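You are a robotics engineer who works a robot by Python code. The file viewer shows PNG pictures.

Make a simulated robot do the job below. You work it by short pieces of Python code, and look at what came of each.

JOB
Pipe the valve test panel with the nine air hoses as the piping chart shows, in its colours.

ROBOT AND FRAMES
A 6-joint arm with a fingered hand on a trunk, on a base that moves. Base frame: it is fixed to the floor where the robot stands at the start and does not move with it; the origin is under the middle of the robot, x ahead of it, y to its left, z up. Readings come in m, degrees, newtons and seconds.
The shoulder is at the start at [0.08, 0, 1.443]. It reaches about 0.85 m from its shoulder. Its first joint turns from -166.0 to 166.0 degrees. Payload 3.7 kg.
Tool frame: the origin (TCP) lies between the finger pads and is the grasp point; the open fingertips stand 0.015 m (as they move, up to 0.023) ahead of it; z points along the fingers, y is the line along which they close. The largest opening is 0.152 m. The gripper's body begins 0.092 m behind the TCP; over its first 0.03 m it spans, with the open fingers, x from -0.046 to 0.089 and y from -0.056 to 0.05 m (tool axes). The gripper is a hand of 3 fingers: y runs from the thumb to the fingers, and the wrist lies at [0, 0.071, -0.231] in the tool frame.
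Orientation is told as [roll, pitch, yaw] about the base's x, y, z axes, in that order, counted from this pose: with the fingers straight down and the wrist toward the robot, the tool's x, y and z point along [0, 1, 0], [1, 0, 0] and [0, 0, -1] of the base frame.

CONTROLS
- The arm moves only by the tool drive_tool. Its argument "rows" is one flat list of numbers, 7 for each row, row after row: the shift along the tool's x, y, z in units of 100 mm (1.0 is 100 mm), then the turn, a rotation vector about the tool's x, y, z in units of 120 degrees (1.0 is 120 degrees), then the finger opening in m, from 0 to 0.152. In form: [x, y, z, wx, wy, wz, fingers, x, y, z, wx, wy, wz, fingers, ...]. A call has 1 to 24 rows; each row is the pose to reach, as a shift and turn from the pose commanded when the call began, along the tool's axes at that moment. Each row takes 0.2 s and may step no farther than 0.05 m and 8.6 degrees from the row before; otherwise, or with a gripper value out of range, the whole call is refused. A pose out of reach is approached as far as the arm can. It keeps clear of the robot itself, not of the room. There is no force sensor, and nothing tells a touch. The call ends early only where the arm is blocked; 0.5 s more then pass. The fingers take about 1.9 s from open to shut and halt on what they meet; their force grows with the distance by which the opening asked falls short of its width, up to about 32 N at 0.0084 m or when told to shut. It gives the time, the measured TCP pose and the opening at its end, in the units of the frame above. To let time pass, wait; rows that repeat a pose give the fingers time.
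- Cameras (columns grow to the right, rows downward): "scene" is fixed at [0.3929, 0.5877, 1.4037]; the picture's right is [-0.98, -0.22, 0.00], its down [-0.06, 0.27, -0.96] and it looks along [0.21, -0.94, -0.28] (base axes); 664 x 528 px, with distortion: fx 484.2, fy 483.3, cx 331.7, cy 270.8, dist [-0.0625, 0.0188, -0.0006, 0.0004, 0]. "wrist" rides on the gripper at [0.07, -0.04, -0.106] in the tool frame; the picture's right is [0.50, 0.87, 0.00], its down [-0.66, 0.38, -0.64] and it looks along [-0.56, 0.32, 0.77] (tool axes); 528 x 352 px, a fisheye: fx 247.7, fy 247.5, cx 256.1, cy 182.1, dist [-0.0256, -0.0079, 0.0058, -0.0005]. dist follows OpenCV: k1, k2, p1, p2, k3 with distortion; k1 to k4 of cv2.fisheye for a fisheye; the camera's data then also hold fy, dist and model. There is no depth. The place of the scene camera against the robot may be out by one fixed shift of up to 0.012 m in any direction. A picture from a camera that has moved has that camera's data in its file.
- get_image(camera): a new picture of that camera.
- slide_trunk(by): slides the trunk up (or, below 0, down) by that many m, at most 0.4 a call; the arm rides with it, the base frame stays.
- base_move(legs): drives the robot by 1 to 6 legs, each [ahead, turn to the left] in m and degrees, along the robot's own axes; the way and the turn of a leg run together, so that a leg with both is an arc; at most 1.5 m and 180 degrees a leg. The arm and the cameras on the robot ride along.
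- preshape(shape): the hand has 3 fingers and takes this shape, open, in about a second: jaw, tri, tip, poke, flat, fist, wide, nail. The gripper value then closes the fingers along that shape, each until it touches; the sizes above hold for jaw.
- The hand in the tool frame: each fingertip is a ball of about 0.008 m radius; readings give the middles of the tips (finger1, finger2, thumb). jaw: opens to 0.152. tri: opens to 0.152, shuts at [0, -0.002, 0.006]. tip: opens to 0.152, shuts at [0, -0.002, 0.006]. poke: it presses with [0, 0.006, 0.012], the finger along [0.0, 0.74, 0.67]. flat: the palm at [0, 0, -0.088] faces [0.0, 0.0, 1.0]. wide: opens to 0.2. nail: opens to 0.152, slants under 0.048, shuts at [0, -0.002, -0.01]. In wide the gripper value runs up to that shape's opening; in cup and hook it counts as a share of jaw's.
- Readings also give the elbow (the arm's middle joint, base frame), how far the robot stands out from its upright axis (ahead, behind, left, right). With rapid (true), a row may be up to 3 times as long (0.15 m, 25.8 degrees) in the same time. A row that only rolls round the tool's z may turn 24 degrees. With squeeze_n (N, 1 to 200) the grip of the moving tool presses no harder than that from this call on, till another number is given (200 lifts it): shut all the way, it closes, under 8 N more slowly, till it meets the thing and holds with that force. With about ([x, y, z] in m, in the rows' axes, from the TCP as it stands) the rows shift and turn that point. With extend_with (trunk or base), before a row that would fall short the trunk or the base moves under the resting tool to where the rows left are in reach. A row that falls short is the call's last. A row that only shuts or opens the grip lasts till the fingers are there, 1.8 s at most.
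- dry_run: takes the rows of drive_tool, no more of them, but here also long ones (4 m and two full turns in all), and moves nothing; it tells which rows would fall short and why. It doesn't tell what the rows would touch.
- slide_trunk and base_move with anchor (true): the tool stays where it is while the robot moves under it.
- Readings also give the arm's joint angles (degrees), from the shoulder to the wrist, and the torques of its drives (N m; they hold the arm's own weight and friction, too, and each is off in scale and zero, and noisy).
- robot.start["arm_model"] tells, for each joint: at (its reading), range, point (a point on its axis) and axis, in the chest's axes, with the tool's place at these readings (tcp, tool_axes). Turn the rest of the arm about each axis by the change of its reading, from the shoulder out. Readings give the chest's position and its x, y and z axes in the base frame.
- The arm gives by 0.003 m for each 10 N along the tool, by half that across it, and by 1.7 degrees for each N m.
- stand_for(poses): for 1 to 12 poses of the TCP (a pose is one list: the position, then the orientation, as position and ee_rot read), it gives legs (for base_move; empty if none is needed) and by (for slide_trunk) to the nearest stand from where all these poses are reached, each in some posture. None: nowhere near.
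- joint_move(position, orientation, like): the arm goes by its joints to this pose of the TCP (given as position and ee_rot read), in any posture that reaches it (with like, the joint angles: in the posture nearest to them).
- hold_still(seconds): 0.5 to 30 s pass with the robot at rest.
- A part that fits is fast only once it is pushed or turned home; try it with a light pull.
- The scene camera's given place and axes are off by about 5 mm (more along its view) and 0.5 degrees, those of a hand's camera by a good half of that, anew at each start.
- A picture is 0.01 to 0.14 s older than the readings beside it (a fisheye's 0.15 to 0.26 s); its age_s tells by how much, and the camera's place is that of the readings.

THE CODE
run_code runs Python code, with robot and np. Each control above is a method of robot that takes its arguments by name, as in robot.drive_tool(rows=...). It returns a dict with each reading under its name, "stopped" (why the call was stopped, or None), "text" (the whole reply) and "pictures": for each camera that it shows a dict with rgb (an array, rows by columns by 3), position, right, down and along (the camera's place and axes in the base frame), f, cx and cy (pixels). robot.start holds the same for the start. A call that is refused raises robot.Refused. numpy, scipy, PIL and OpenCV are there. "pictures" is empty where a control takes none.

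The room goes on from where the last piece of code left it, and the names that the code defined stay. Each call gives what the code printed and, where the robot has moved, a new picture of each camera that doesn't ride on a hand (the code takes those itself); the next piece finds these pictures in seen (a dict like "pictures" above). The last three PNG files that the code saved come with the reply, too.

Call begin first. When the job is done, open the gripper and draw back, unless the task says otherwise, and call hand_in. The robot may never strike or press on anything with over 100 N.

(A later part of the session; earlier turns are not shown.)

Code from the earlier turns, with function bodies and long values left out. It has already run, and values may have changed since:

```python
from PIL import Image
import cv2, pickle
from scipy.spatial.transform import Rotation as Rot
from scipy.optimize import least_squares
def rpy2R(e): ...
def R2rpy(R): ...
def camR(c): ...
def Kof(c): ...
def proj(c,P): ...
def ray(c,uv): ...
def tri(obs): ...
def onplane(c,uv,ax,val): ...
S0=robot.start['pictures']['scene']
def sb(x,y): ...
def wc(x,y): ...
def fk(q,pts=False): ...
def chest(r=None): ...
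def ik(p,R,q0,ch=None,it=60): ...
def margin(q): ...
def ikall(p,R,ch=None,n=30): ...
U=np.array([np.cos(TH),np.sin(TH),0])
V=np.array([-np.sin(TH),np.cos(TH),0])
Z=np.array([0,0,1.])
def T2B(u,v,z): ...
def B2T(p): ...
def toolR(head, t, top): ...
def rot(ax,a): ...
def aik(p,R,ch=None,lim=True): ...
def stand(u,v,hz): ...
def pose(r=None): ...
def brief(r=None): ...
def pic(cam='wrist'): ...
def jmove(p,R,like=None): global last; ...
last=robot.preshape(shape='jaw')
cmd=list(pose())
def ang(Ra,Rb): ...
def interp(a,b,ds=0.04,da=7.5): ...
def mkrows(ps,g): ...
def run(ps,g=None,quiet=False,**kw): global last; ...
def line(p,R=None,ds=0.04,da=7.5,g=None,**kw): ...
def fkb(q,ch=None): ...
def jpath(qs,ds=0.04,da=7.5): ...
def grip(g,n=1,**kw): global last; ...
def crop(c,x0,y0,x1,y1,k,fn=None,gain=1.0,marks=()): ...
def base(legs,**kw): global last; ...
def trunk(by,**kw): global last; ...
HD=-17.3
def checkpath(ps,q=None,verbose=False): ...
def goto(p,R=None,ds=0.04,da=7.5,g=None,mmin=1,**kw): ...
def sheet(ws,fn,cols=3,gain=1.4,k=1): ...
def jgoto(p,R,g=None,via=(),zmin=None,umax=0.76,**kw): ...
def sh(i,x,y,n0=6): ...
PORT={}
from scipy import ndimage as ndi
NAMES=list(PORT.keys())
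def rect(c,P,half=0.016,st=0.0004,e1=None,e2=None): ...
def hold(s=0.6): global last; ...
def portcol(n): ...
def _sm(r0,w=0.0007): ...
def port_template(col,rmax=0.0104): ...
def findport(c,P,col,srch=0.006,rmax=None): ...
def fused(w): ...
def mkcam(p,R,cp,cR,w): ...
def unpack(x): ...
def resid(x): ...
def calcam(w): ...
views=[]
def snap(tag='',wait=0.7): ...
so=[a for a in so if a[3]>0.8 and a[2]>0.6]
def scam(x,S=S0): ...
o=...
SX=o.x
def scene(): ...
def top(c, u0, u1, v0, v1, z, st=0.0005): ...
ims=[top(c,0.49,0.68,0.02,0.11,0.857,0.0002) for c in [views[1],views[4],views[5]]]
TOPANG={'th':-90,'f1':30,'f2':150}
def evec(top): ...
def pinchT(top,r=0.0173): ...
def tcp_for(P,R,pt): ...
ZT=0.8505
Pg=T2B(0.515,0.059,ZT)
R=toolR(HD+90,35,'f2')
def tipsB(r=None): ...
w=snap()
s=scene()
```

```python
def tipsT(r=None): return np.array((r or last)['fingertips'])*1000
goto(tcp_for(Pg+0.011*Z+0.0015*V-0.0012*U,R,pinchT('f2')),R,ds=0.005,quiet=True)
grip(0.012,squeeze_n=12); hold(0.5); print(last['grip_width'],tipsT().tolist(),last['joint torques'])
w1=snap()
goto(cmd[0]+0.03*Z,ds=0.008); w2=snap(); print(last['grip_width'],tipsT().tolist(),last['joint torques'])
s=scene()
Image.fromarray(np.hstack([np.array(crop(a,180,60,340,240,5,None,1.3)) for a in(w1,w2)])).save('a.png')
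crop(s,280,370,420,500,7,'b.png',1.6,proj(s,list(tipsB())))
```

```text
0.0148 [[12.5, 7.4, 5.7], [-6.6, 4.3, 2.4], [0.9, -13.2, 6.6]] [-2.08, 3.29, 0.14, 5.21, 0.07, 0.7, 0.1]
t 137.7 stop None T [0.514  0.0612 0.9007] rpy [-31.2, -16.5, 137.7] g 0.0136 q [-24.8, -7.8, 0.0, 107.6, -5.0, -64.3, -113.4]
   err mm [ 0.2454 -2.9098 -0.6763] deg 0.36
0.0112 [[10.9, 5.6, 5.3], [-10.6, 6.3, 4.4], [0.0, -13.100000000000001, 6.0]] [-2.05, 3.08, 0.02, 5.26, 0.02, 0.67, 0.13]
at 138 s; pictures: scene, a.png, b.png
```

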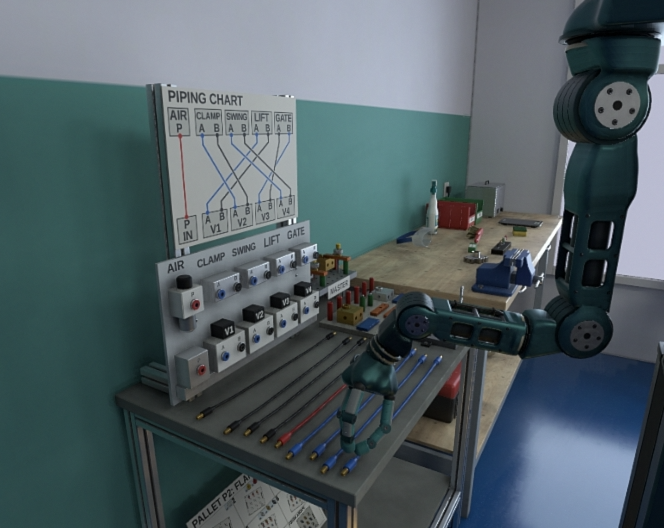

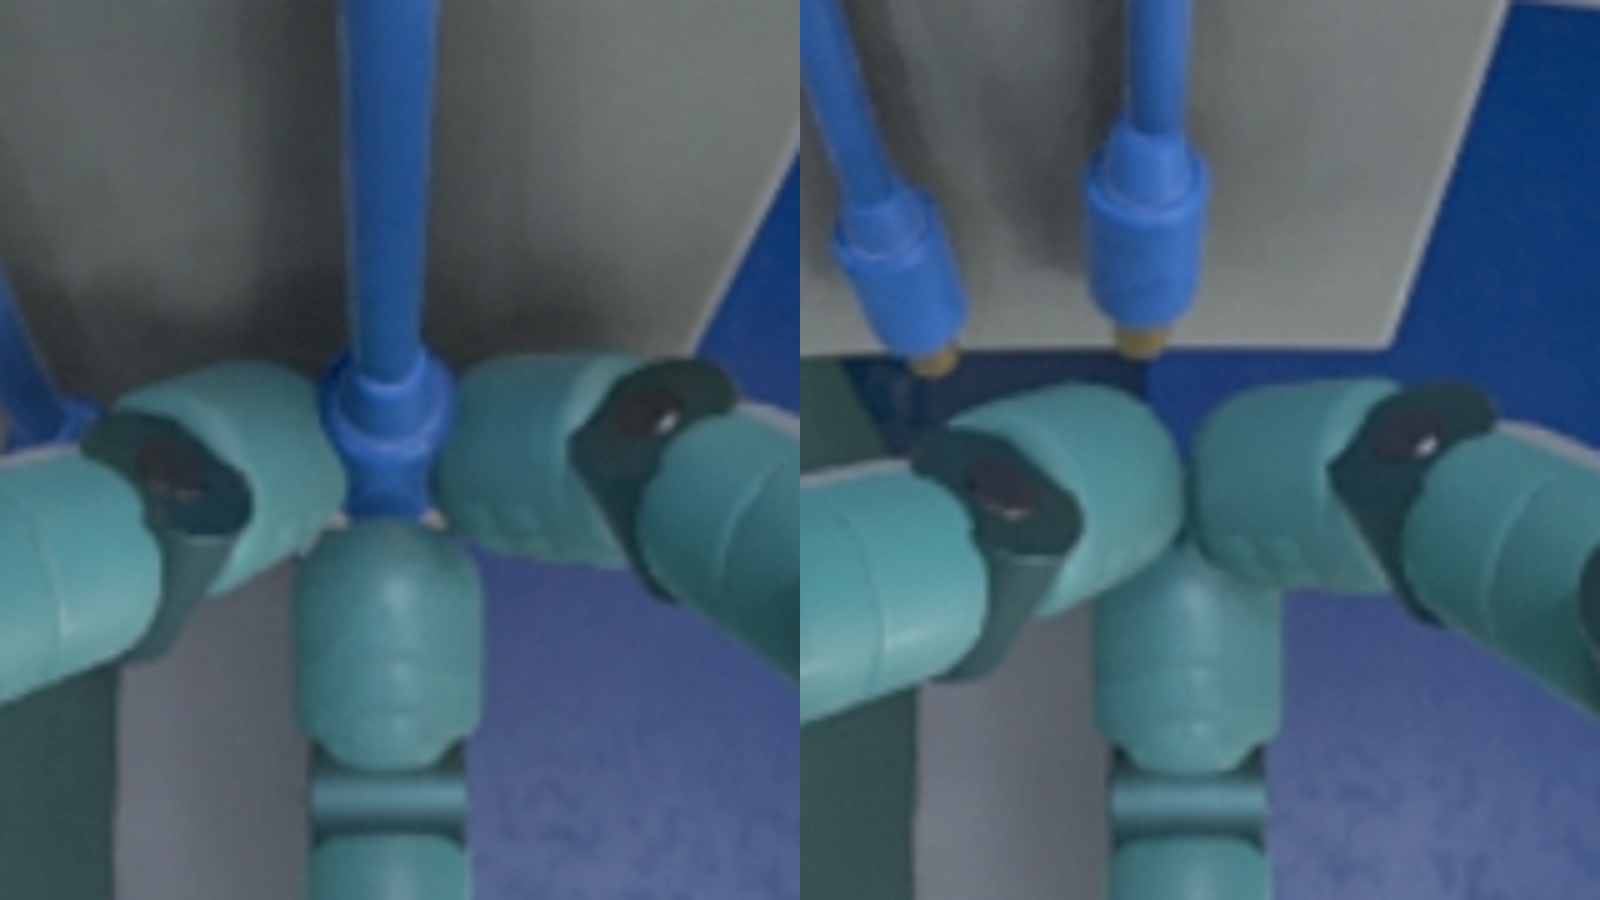

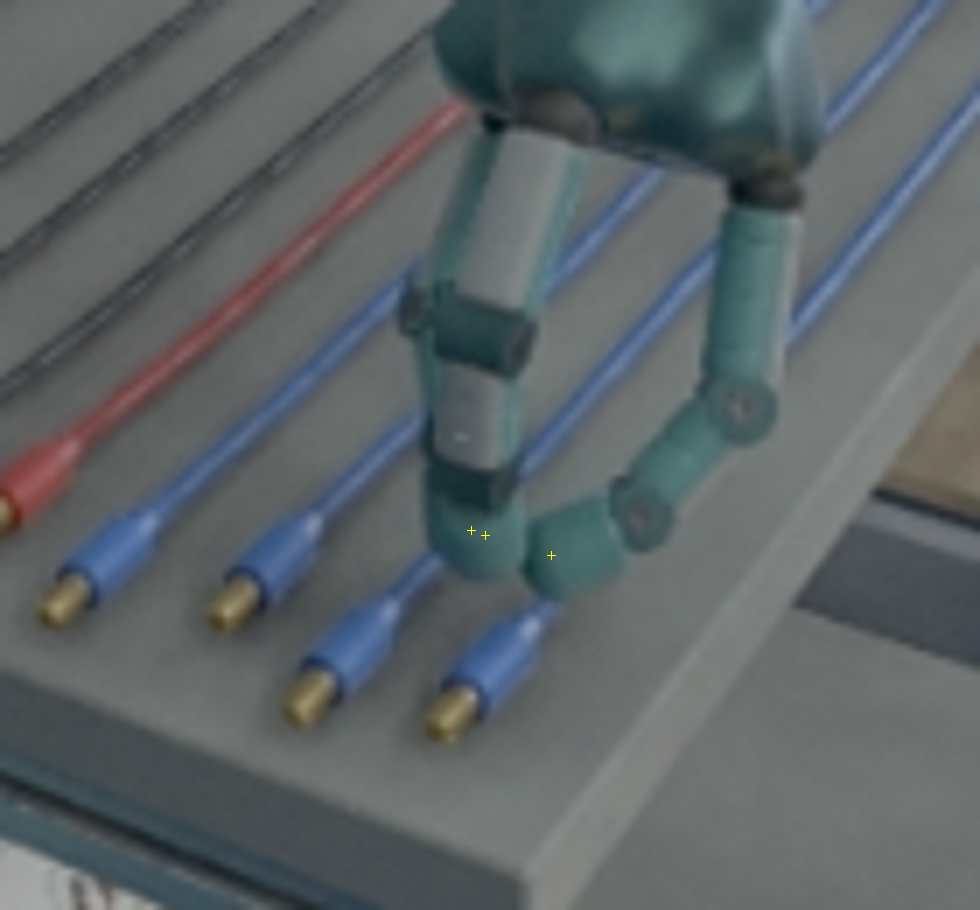

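```python
def gridimg(c,u0,u1,v0,v1,z,st,step=0.01,gain=1.3):
    from PIL import ImageDraw
    a=top(c,u0,u1,v0,v1,z,st); a=np.clip((a/255.)**(1/gain)*255,0,255).astype(np.uint8); im=Image.fromarray(a); d=ImageDraw.Draw(im)
    for v in np.arange(np.ceil(v0/step)*step,v1,step):
        x=(v1-v)/st; d.line([x,0,x,10],fill='yellow'); d.text((x+2,10),'%d'%round(v*1000),fill='yellow')
        for u in np.arange(np.ceil(u0/step)*step,u1,step): d.point([(x,(u1-u)/st)],fill='yellow')
    for u in np.arange(np.ceil(u0/step)*step,u1,step):
        y=(u1-u)/st; d.line([0,y,10,y],fill='yellow'); d.text((12,y-5),'%d'%round(u*1000),fill='yellow')
    return im
print(B2T(onplane(w2,(180+(1140-800)/5-.5,60+352/5-.5),2,0.8575)),B2T(onplane(w2,(180+(1147-800)/5-.5,60+175/5-.5),2,0.8575)))
print('corner',B2T(onplane(w2,(180+(1392-800)/5-.5,60+346/5-.5),2,ZT)))
R=toolR(HD+90,40,'f2')
grip(0.018,squeeze_n=200)
Pg=T2B(0.5175,0.028,ZT)
goto(tcp_for(Pg+0.03*Z,R,pinchT('f2')),R,quiet=True)
goto(tcp_for(Pg+0.0135*Z,R,pinchT('f2')),R,ds=0.005,quiet=True)
w=snap(); print(last['joint torques'],(tipsB()[:,2]-ZT)*1000)
crop(w,130,20,390,260,4,'a.png',1.3,proj(w,list(tipsB())))
```

```text
[0.5202 0.0998 0.8575] [0.5182 0.0545 0.8575]
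corner [0.4809 0.1108 0.8505]
[-2.23, 2.74, 0.24, 5.16, 0.21, 0.6, 0.08] [12.011  27.9985 11.763 ]
at 142 s; pictures: scene, a.png
```

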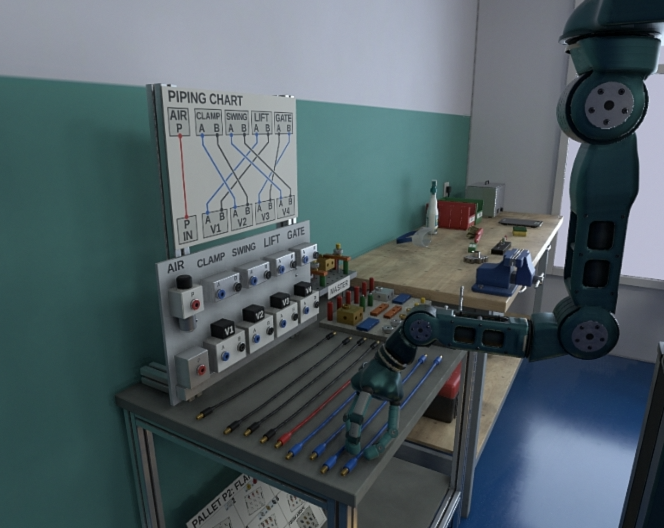

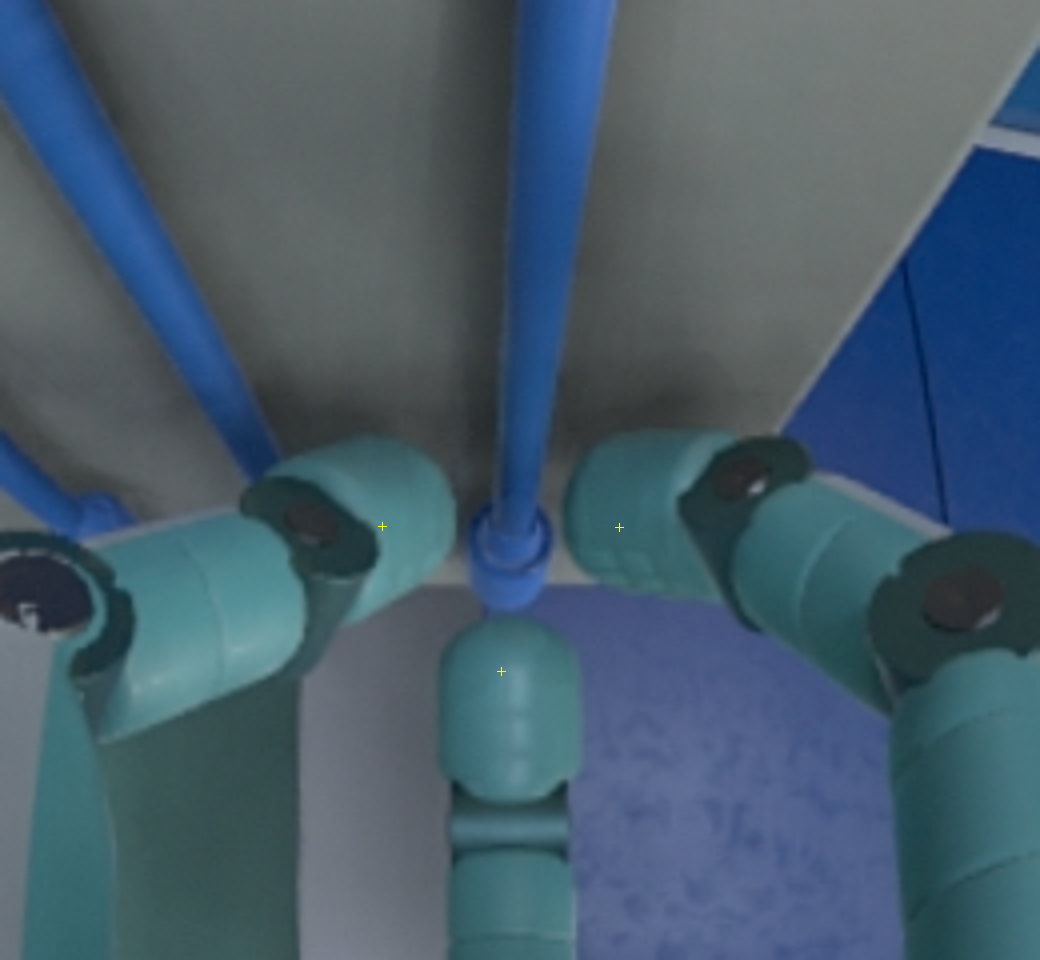

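```python
print(tipsT().tolist(),last['grip_width'])
grip(0.0145); w1=snap(); print(tipsT().tolist(),last['grip_width'])
goto(tcp_for(Pg+0.012*Z,R,pinchT('f2')),R,ds=0.005,quiet=True)
w2=snap(); print(last['joint torques'],(tipsB()[:,2]-ZT)*1000)
Image.fromarray(np.hstack([np.array(crop(a,180,60,340,240,5,None,1.3,proj(a,a['tool'][0]+a['tips']@a['tool'][1].T))) for a in(w1,w2)])).save('a.png')
```

```text
[[15.299999999999999, 8.7, 6.1000000000000005], [-14.200000000000001, 7.7, 6.2], [0.0, -18.1, 6.3]] 0.0194
[[13.0, 8.3, 6.5], [-13.4, 8.6, 6.5], [-0.9, -15.0, 6.0]] 0.0147
[-1.99, 3.0, 0.08, 5.4, 0.23, 0.65, 0.12] [12.0533 26.8126 12.687 ]
at 144 s; pictures: scene, a.png
```

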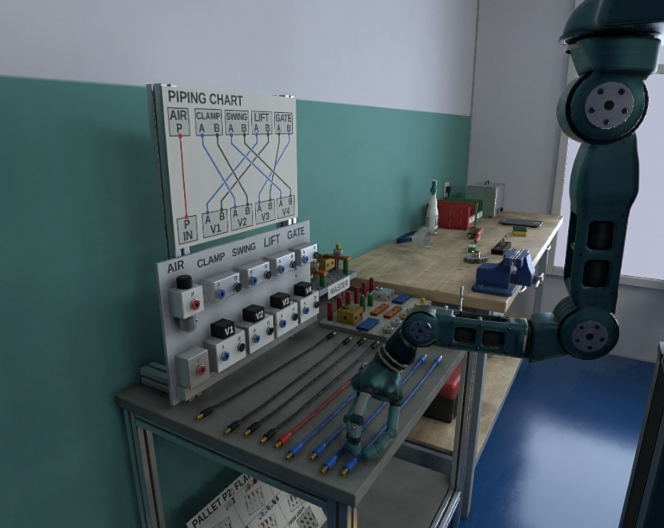

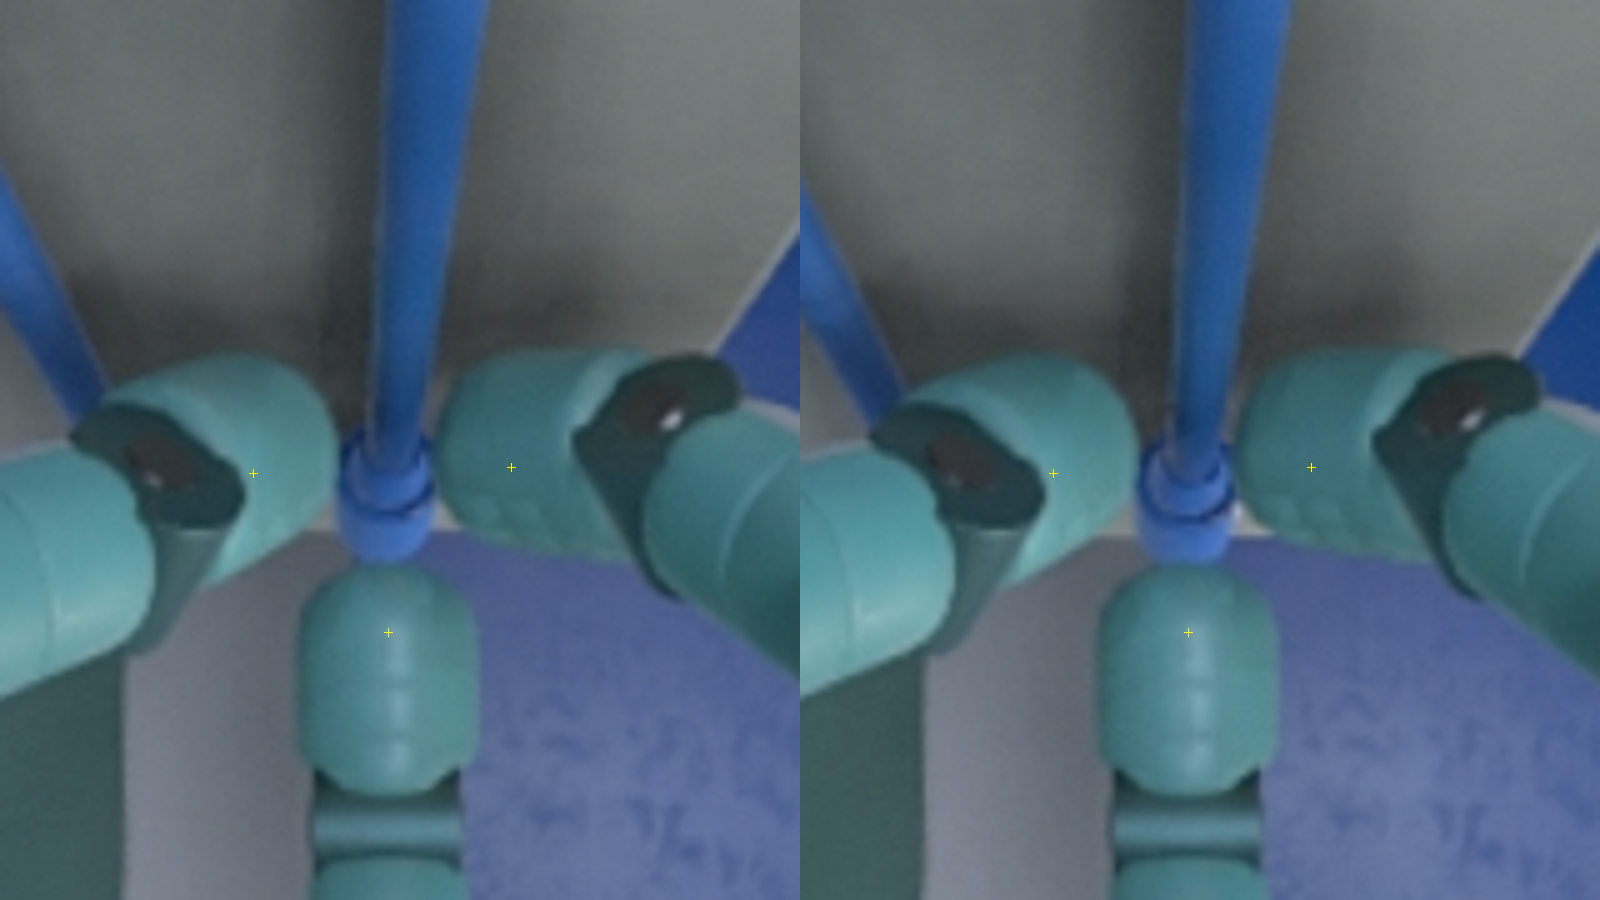

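```python
grip(0.011)
goto(tcp_for(Pg+0.0108*Z,R,pinchT('f2')),R,ds=0.005,quiet=True)
ws=[snap()]; print(tipsT().tolist(),last['grip_width'],last['joint torques'],(tipsB()[:,2]-ZT)*1000)
for dv in [0.03,0.03,0.025]:
    goto(cmd[0]+dv*V-0.02*dv*U,ds=0.006,quiet=True); ws.append(snap()); print(B2T(tipsB()[[0,2]].mean(0)),last['joint torques'])
s=scene()
Image.fromarray(np.hstack([np.array(crop(a,190,40,330,240,3,None,1.3)) for a in ws])).save('a.png')
crop(s,270,380,420,528,7,'b.png',1.6)
```

```text
[[12.0, 6.8, 6.3], [-11.4, 7.0, 5.5], [0.5, -14.3, 6.0]] 0.0105 [-2.04, 2.51, 0.06, 5.41, 0.2, 0.63, 0.11] [11.5813 25.256  11.4338]
[0.5168 0.0577 0.862 ] [-1.84, 2.89, 0.19, 5.68, 0.17, 0.67, 0.11]
[0.5164 0.0869 0.862 ] [-1.99, 3.68, 0.22, 5.48, 0.11, 0.7, 0.14]
[0.5158 0.1124 0.8607] [-2.18, 3.78, 0.19, 5.28, 0.06, 0.69, 0.14]
at 153 s; pictures: scene, a.png, b.png
```

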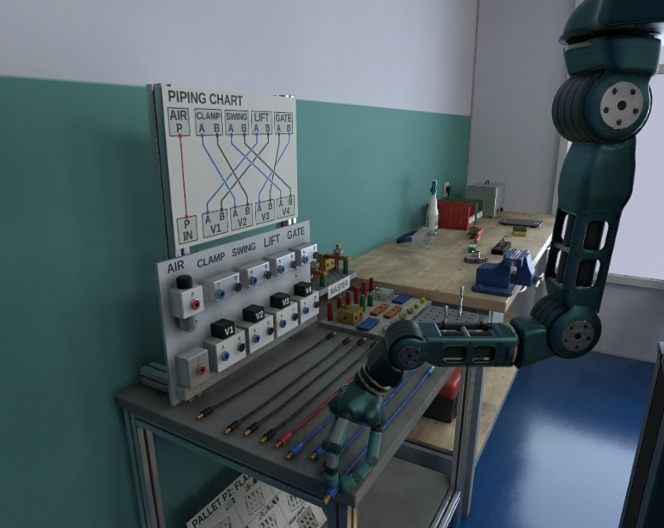

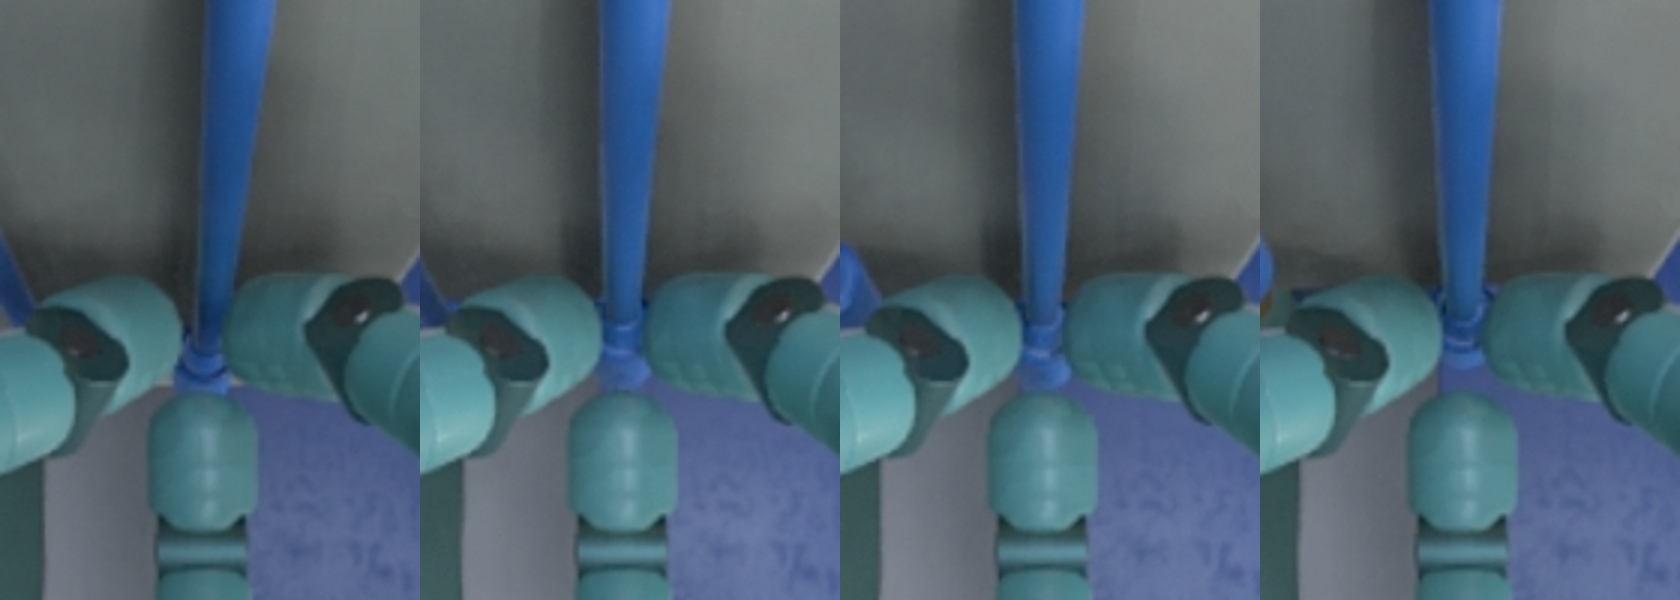

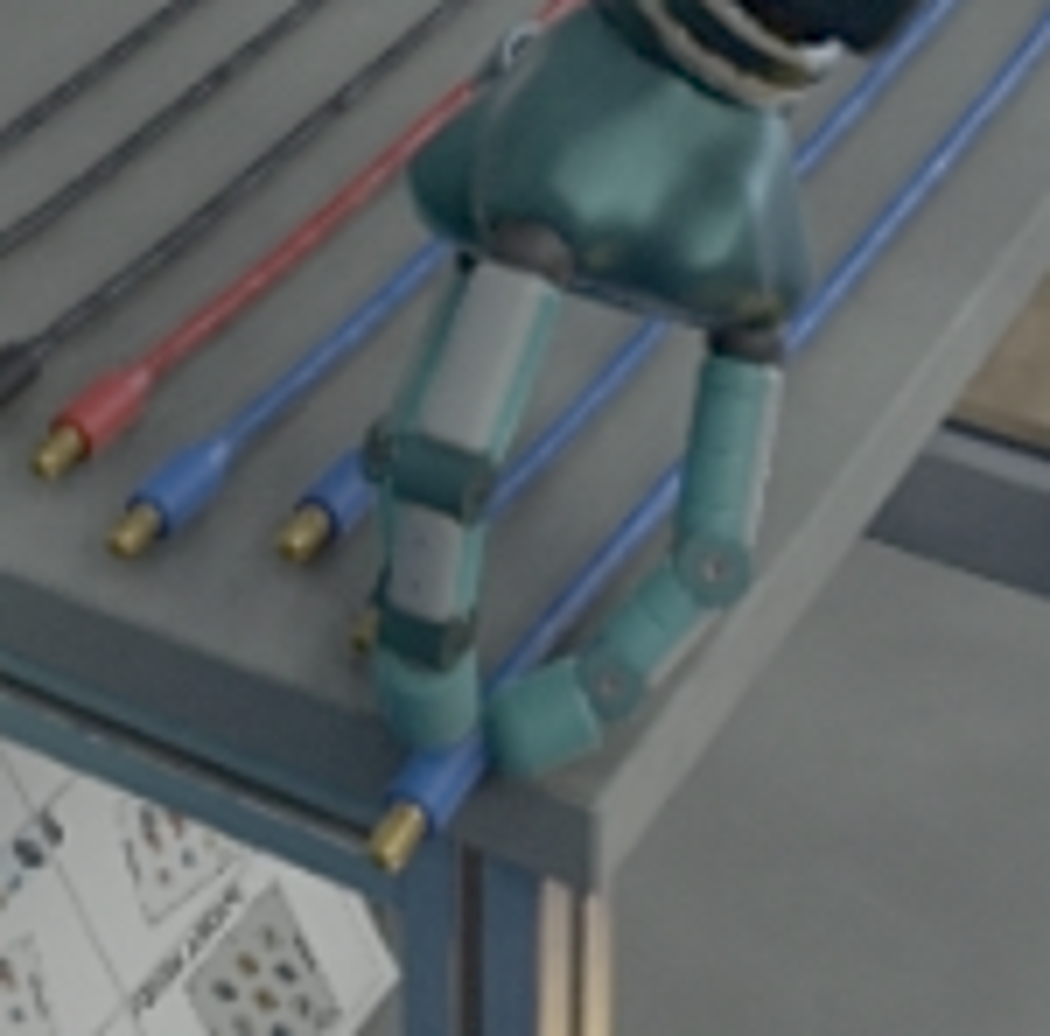

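```python
goto(cmd[0]+0.012*V-0.001*Z,ds=0.006,quiet=True)
goto(cmd[0]+0.013*V-0.003*Z,ds=0.006,quiet=True); w0=snap(); print(B2T(tipsB()[[0,2]].mean(0)),last['joint torques'])
grip(0.045)
goto(cmd[0]+0.025*Z,toolR(HD+90,30,'f2'),quiet=True); w1=snap()
goto(cmd[0]+0.02*Z+0.02*V,toolR(HD+90,5,'f2'),quiet=True); w2=snap()
s=scene()
Image.fromarray(np.hstack([np.array(crop(a,190,20,330,220,4,None,1.3)) for a in (w0,w1,w2)])).save('a.png')
crop(s,270,380,420,528,7,'b.png',1.6)
```

```text
[0.5164 0.1371 0.8559] [-2.11, 3.88, 0.18, 5.26, 0.0, 0.68, 0.09]
at 160 s; pictures: scene, a.png, b.png
```

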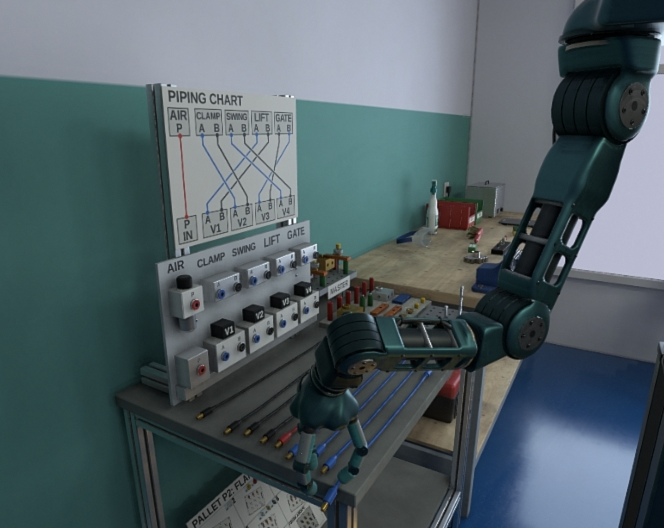

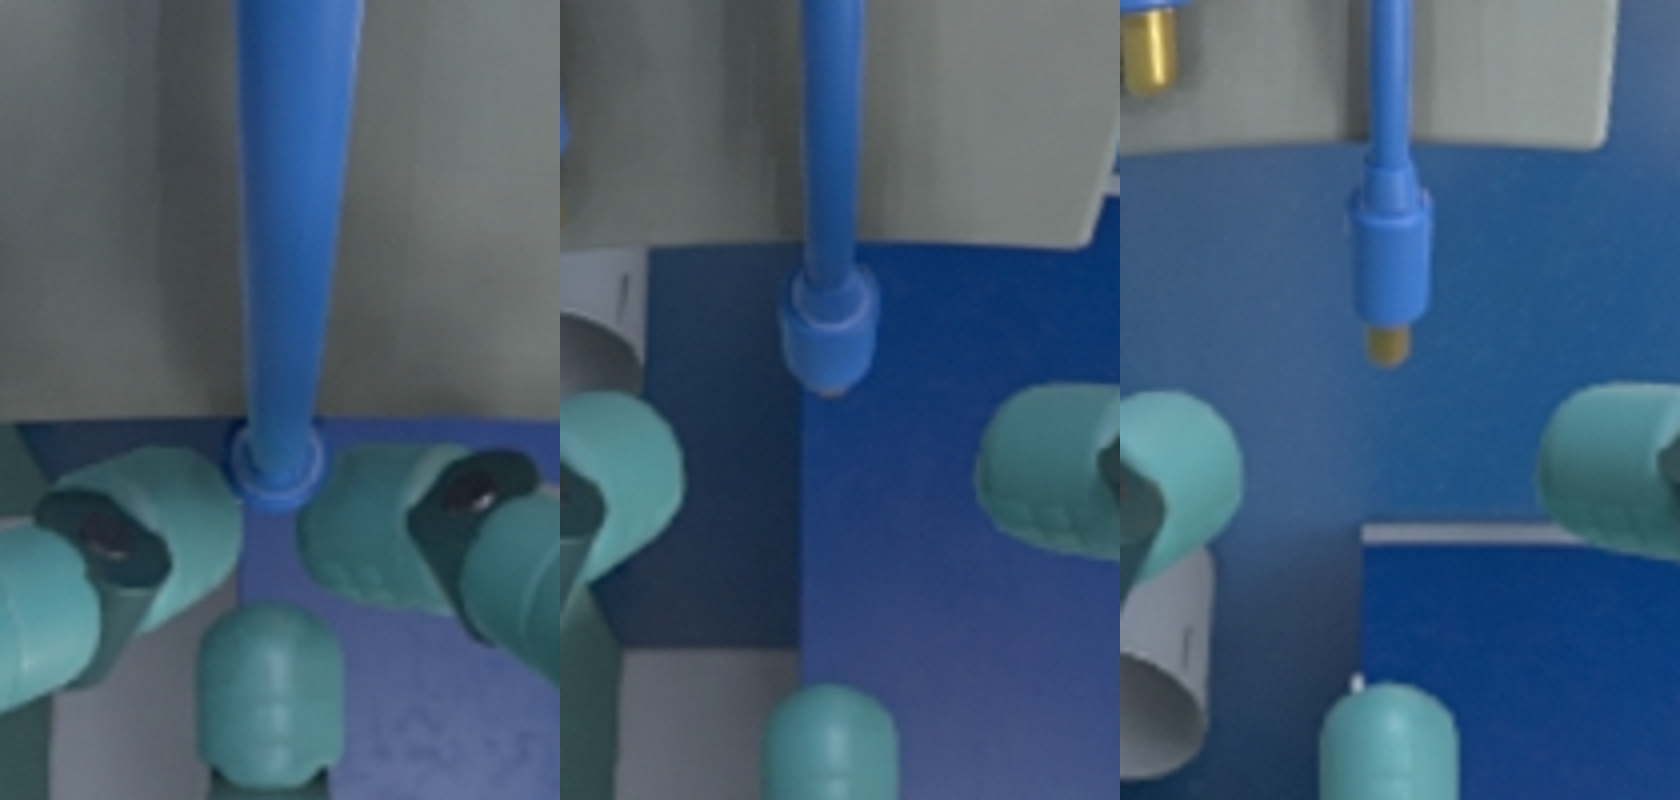

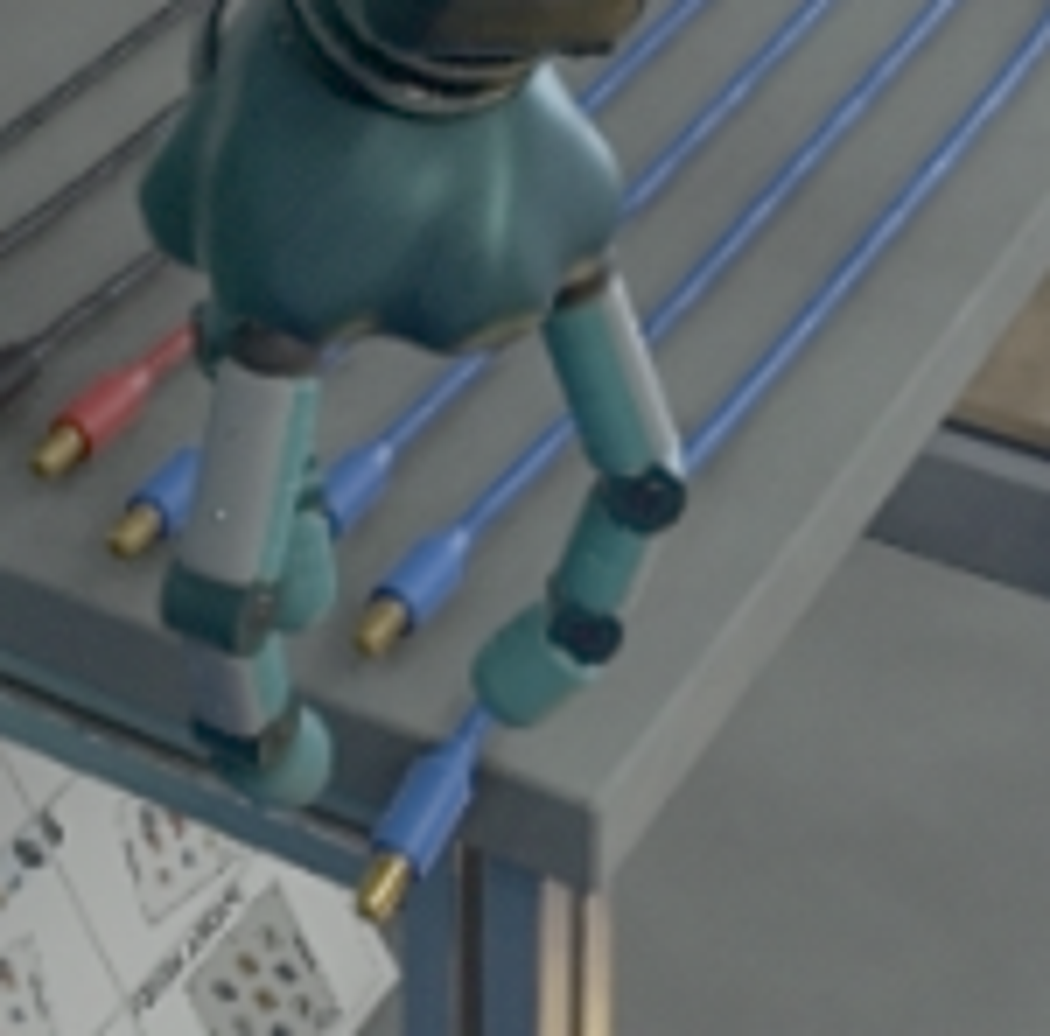

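```python
from PIL import ImageDraw
from scipy.optimize import minimize
SEG=[(0.0,0.0015,0.0030,0.0040),(0.0015,0.013,0.004,0.004),(0.013,0.037,0.007,0.007),(0.037,0.045,0.0048,0.0040)]
def prad(s):
    r=np.zeros_like(s)
    for s0,s1,r0,r1 in SEG: m=(s>=s0)&(s<s1); r[m]=r0+(r1-r0)*(s[m]-s0)/(s1-s0)
    r[(s>=0.045)&(s<0.06)]=0.003
    return r
def unit(a): a=np.array(a,float); return a/np.linalg.norm(a)
def plug_edges(c,tip,a):
    C=np.array(c['position']); vd=unit(tip-0.02*a-C); n=unit(np.cross(a,vd)); b=np.cross(a,n); X=[];T=[];K=[]
    for s in list(np.arange(0.002,0.0126,0.0015))+list(np.arange(0.0145,0.036,0.002))+[0.039,0.041,0.043]:
        r=prad(np.array([s]))[0]
        for sg in(1,-1): X.append(tip-s*a+sg*r*n); T.append(a); K.append(0 if s<0.013 else 1)
    fr=vd@a<0
    for s,r,N,k in[(0.0,0.003,10,0),(0.0015,0.004,12,0),(0.013,0.007,22,2),(0.037,0.007,22,3),(0.013,0.0041,12,4)]:
        for ph in np.arange(N)*2*np.pi/N+0.05:
            d=np.cos(ph)*n+np.sin(ph)*b; far=d@vd>0
            if s==0.0 and fr and not far: continue
            if s==0.0 and not fr and far: continue
            if s==0.0015 and (fr and not far or not fr and far): continue
            if k==4 and not fr: continue
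            X.append(tip-s*a+r*d); T.append(-np.sin(ph)*n+np.cos(ph)*b); K.append(k)
    X=np.array(X);T=np.array(T);K=np.array(K)
    D=C-X; D/=np.linalg.norm(D,axis=1)[:,None]; Q=X[:,None]+D[:,None]*np.arange(0.0008,0.05,0.0008)[None,:,None]-tip
    s=-Q@a; rr=np.linalg.norm(Q+s[...,None]*a,axis=2); vis=~((rr<prad(s)-0.0003).any(1))
    # drop tip-rim points that fall inside the nipple's outline
    return X[vis],T[vis],K[vis]
def teal(c):
    if 'teal' not in c:
        f=cv2.GaussianBlur(c['rgb'].astype(np.float32),(0,0),0.7); r,g,b=f[...,0],f[...,1],f[...,2]
        c['teal']=cv2.dilate(((g>r*1.22+3)&(b<g*1.22)&(b>g*0.8)).astype(np.uint8),np.ones((3,3),np.uint8))
    return c['teal']
def feat(c):
    if 'feat' not in c:
        f=np.sqrt(c['rgb'].astype(np.float32)/255)*255; c['feat']=[ndi.spline_filter(f[...,k],3) for k in range(3)]
    return c['feat']
def edge_obs(c,tip,a,w):
    X,T,K=plug_edges(c,tip,a); uv=proj(c,X); t=proj(c,X+T*1e-4)-uv; nt=np.linalg.norm(t,axis=1); t/=nt[:,None]+1e-12; nn=np.c_[-t[:,1],t[:,0]]
    ds=np.arange(-w-0.5,w+0.51,0.25); Q=uv[:,None]+nn[:,None]*ds[None,:,None]
    v=np.stack([ndi.map_coordinates(f,[Q[...,1],Q[...,0]],order=3,prefilter=False,mode='nearest') for f in feat(c)],-1)
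    gv=(v[:,4:]-v[:,:-4]); g=np.linalg.norm(gv,axis=2); dd=ds[2:-2]
    sc=g*np.exp(-(dd/(w*1.2))**2/2); i=sc.argmax(1); ok=(i>0)&(i<len(dd)-1); i=np.clip(i,1,len(dd)-2); k=np.arange(len(i))
    den=g[k,i-1]-2*g[k,i]+g[k,i+1]; off=np.clip(0.5*(g[k,i-1]-g[k,i+1])/np.where(den<-1e-6,den,-1e9),-2,2); e=dd[i]+off*0.25
    H,W=c['rgb'].shape[:2]; ui=np.clip(uv.round().astype(int),0,[W-1,H-1]); ok&=(teal(c)[ui[:,1],ui[:,0]]==0)&(uv[:,0]>2)&(uv[:,1]>2)&(uv[:,0]<W-3)&(uv[:,1]<H-3)
    wt=np.clip((g[k,i]-4)/25,0,1)*ok
    return X,nn,(nn*uv).sum(1)+e,wt
def perp(a):
    n=np.cross(a,Z); n=unit(n) if np.linalg.norm(n)>0.2 else unit(np.cross(a,U)); return n,np.cross(n,a)
def fitplug(cams,tip,a,prior=None,ws=(3,3,2,2,1.5,1.2,1.2,1.2),tf=None):
    # tf: optional list of (R,t) mapping the plug's frame to each camera's world
    tip=np.array(tip,float); a=unit(a); tip0,a0=tip.copy(),a.copy(); tf=tf or [(np.eye(3),np.zeros(3))]*len(cams)
    for w in ws:
        E=[edge_obs(c,R@tip+t,R@a,w if c['model']=='fisheye' else max(1.0,w*0.55)) for c,(R,t) in zip(cams,tf)]; n,b=perp(a); ctr=tip-0.02*a
        def mv(x):
            Rr=Rot.from_rotvec(x[3]*n+x[4]*b).as_matrix(); return Rr,ctr+x[:3]-Rr@ctr
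        def res(x):
            Rr,tt=mv(x); r=[]
            for c,(R,t),(X,nn,o,wt) in zip(cams,tf,E):
                Y=(((X-t)@R)@Rr.T+tt)@R.T+t
                r.append(((proj(c,Y)*nn).sum(1)-o)*np.sqrt(wt)/(0.5 if c['model']=='fisheye' else 0.5))
            tn,an=Rr@tip+tt,Rr@a
            r.append((tn-tip0)/0.01); r.append((an-a0)/0.4)
            if prior: r.append(prior(tn,an))
            return np.concatenate(r)
        o=least_squares(res,np.zeros(5),x_scale=[.001]*3+[.03]*2,loss='soft_l1',f_scale=1.0,max_nfev=15)
        Rr,tt=mv(o.x); tip,a=Rr@tip+tt,unit(Rr@a)
    return tip,a,dict(n=[int((e[3]>0.3).sum()) for e in E],rms=float(np.sqrt(np.mean(o.fun**2))*0.5))
def showplug(c,tip,a,half=None,size=520,gain=1.4,extra=()):
    X,T,K=plug_edges(c,tip,a); uv=proj(c,X); m=proj(c,tip-0.02*a)[0]
    half=half or (52 if c['model']=='fisheye' else 26); k=size//(2*half); x0,y0=int(m[0])-half,int(m[1])-half
    im=crop(c,x0,y0,x0+2*half,y0+2*half,k,None,gain); d=ImageDraw.Draw(im)
    for q in uv: x,y=(q+0.5-[x0,y0])*k; d.rectangle([x-0.5,y-0.5,x+0.5,y+0.5],fill='yellow')
    for P in extra: x,y=(proj(c,P)[0]+0.5-[x0,y0])*k; d.line([x-5,y,x+5,y],fill='magenta'); d.line([x,y-5,x,y+5],fill='magenta')
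    return np.array(im.resize((size,size)))
def hp(a): a=B2T(a); return round(float(np.degrees(np.arctan2(a[1],a[0]))),1),round(float(np.degrees(np.arcsin(a[2]))),1)
def rep(tip,a,info=''): print('tip',B2T(tip),'head/pitch',hp(a),info)
def save(ims,fn='a.png',cols=3):
    ims=list(ims)
    while len(ims)>cols and len(ims)%cols: ims.append(ims[0]*0)
    Image.fromarray(np.vstack([np.hstack(ims[i:i+cols]) for i in range(0,len(ims),cols)])).save(fn)
T1,e=tri([(w2,(190+(1388-1120)/4-.5,20+360/4-.5)),(s,(270+376/7-.5,380+912/7-.5))]); T2,e2=tri([(w2,(190+(1391-1120)/4-.5,20+200/4-.5)),(s,(270+443/7-.5,380+780/7-.5))])
print(B2T(T1),e,B2T(T2),e2)
tip,a,info=fitplug([w1,w2],T1,T1-T2); rep(tip,a,info)
tip2,a2_,info=fitplug([w1,w2,s],T1,T1-T2); rep(tip2,a2_,info)
save([showplug(c,tip,a) for c in(w1,w2,s)])
```

```text
[0.5144 0.159  0.8408] [1.91, 0.92] [0.5155 0.1242 0.8499] [0.19, 0.08]
tip [0.5153 0.1595 0.84  ] head/pitch (89.9, -12.9) {'n': [43, 59], 'rms': 0.541328733559356}
tip [0.5153 0.159  0.8404] head/pitch (89.9, -15.0) {'n': [54, 59, 79], 'rms': 0.5083049640575467}
at 160 s; pictures: a.png
```

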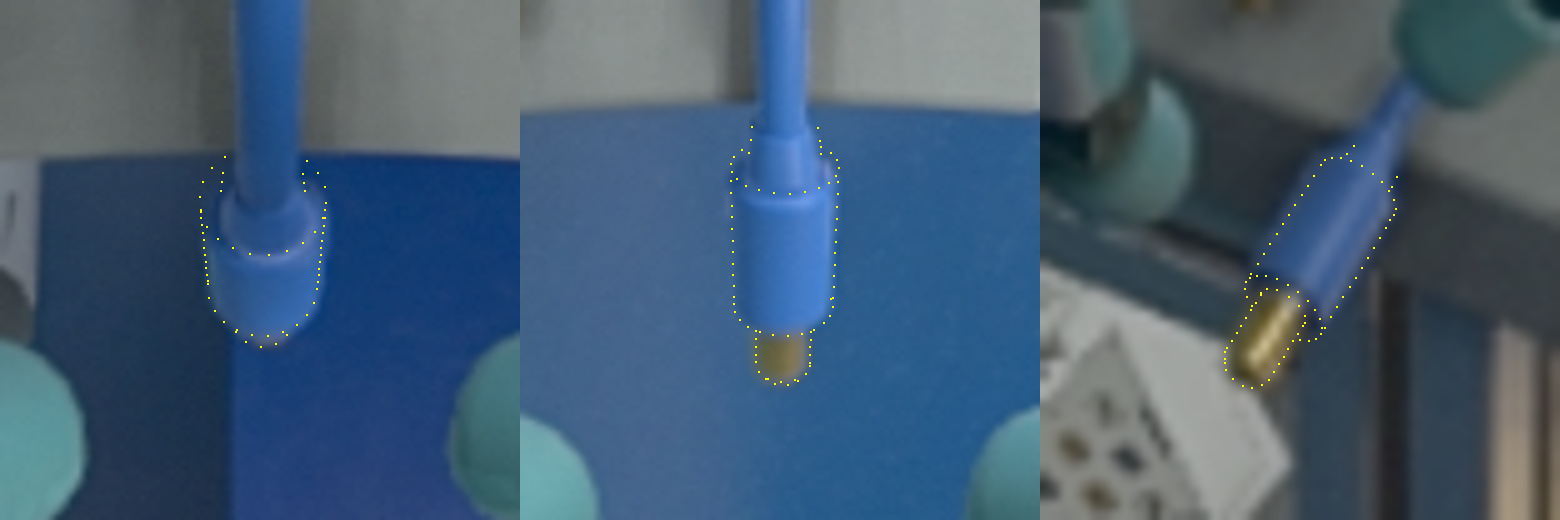

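```python
R=toolR(HD+90,40,'f2')
Pg=T2B(0.516,0.060,ZT)
goto(tcp_for(Pg+0.04*Z,R,pinchT('f2',0.011)),R,g=0.007,quiet=True); grip(0.007)
w=snap(); print(tipsT().tolist(),last['joint torques'])
print('hose u',B2T(onplane(w,(np.argmax((w['rgb'][60,200:320,2].astype(int)-w['rgb'][60,200:320,0])>40)+200,60),2,0.854)),B2T(onplane(w,(319-np.argmax((w['rgb'][60,200:320,2].astype(int)-w['rgb'][60,200:320,0])[::-1]>40),60),2,0.854)))
for hh in [0.018,0.014,0.012,0.0105]:
    goto(tcp_for(Pg+hh*Z,R,pinchT('f2',0.011)),R,ds=0.006,quiet=True); hold(0.5)
    print(hh,last['joint torques'],((tipsB()[:,2]-ZT)*1000).round(1),B2T(tipsB()[[0,2]].mean(0)))
w1=snap()
save([np.array(crop(a,190,20,330,220,4,None,1.3)) for a in (w,w1)])
```

```text
[[9.700000000000001, 5.8, 6.3], [-10.4, 6.1000000000000005, 6.2], [0.2, -10.6, 6.3]] [-1.85, 3.02, 0.06, 5.5, 0.15, 0.66, 0.11]
hose u [0.5172 0.0233 0.854 ] [0.5114 0.0232 0.854 ]
0.018 [-2.27, 2.48, 0.16, 5.59, 0.18, 0.64, 0.1] [16.9 28.3 17. ] [0.5162 0.0581 0.8674]
0.014 [-1.97, 2.68, 0.01, 5.71, 0.16, 0.69, 0.11] [13.  24.4 13.1] [0.5169 0.0585 0.8635]
0.012 [-2.3, 2.93, 0.23, 5.49, 0.2, 0.65, 0.13] [10.4 21.8 10.5] [0.516  0.0578 0.8609]
0.0105 [-2.0, 1.51, -0.09, 4.67, 0.06, 0.31, -0.03] [10.8 22.1 10.7] [0.5167 0.0593 0.8612]
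at 168 s; pictures: scene, a.png
```

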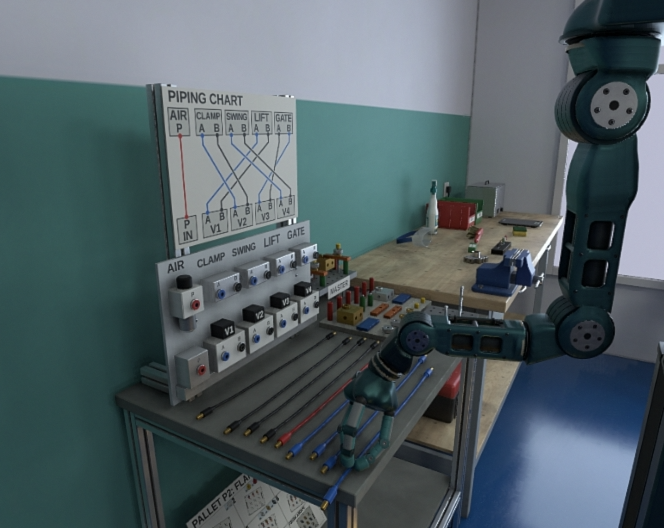

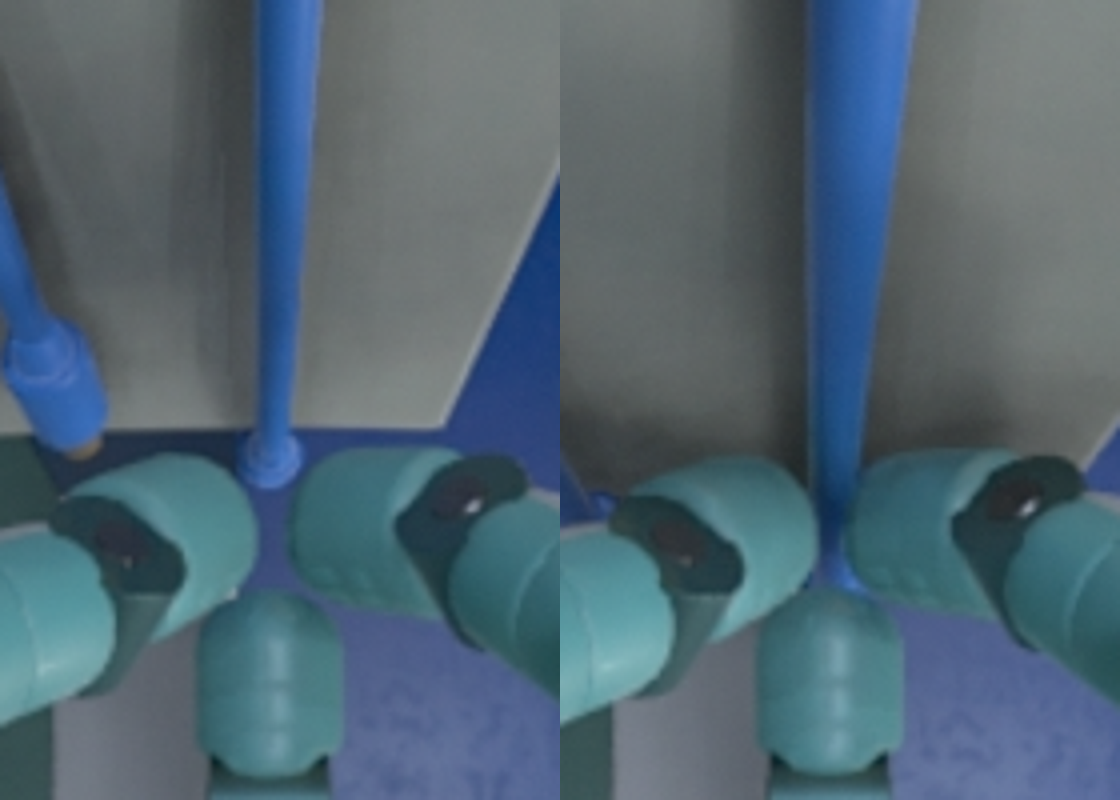

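```python
def toptipT(top,r): return r*evec(top)+np.array([0,0,0.006])
goto(cmd[0]+0.02*Z,quiet=True)
R=toolR(HD+90,10,'f2'); Pg=T2B(0.5145,0.065,ZT)
goto(tcp_for(Pg+0.03*Z,R,toptipT('f2',0.012)),R,quiet=True)
for hh in [0.02,0.017,0.015,0.0135,0.012]:
    goto(tcp_for(Pg+hh*Z,R,toptipT('f2',0.012)),R,ds=0.006,quiet=True); hold(0.5)
    print(hh,last['joint torques'],((tipsB()[:,2]-ZT)*1000).round(1),B2T(tipsB()[1]))
w0=snap()
goto(cmd[0]+0.03*V,ds=0.006,quiet=True); w1=snap(); print(last['joint torques'],((tipsB()[:,2]-ZT)*1000).round(1),B2T(tipsB()[1]))
goto(cmd[0]+0.02*Z,quiet=True); grip(0.045)
goto(T2B(0.516,0.15,0.895),toolR(HD+90,5,'f2'),quiet=True); w2=snap()
s=scene()
save([np.array(crop(a,190,20,330,220,4,None,1.3)) for a in (w0,w1,w2)])
crop(s,270,380,420,528,7,'b.png',1.6)
```

```text
0.02 [-2.03, 4.77, 0.3, 5.19, -0.41, 0.38, 0.04] [16.5 19.6 14.9] [0.5148 0.064  0.8701]
0.017 [-2.0, 4.36, -0.09, 5.18, -0.4, 0.41, 0.06] [12.7 15.8 11.1] [0.515  0.0632 0.8663]
0.015 [-1.94, 4.02, -0.02, 4.88, -0.45, 0.27, 0.01] [11.3 14.4  9.7] [0.5143 0.0639 0.8649]
0.0135 [-1.71, 3.88, 0.2, 4.11, -0.45, 0.22, -0.01] [10.6 13.8 10.8] [0.5147 0.0628 0.8643]
0.012 [-1.68, 3.25, 0.24, 3.93, -0.44, 0.18, -0.06] [10.4 13.6 10.6] [0.5147 0.0631 0.8641]
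[-2.82, 4.31, 0.18, 3.94, 0.23, 0.43, 0.12] [11.5 13.7 11.6] [0.5146 0.093  0.8642]
at 183 s; pictures: scene, a.png, b.png
```

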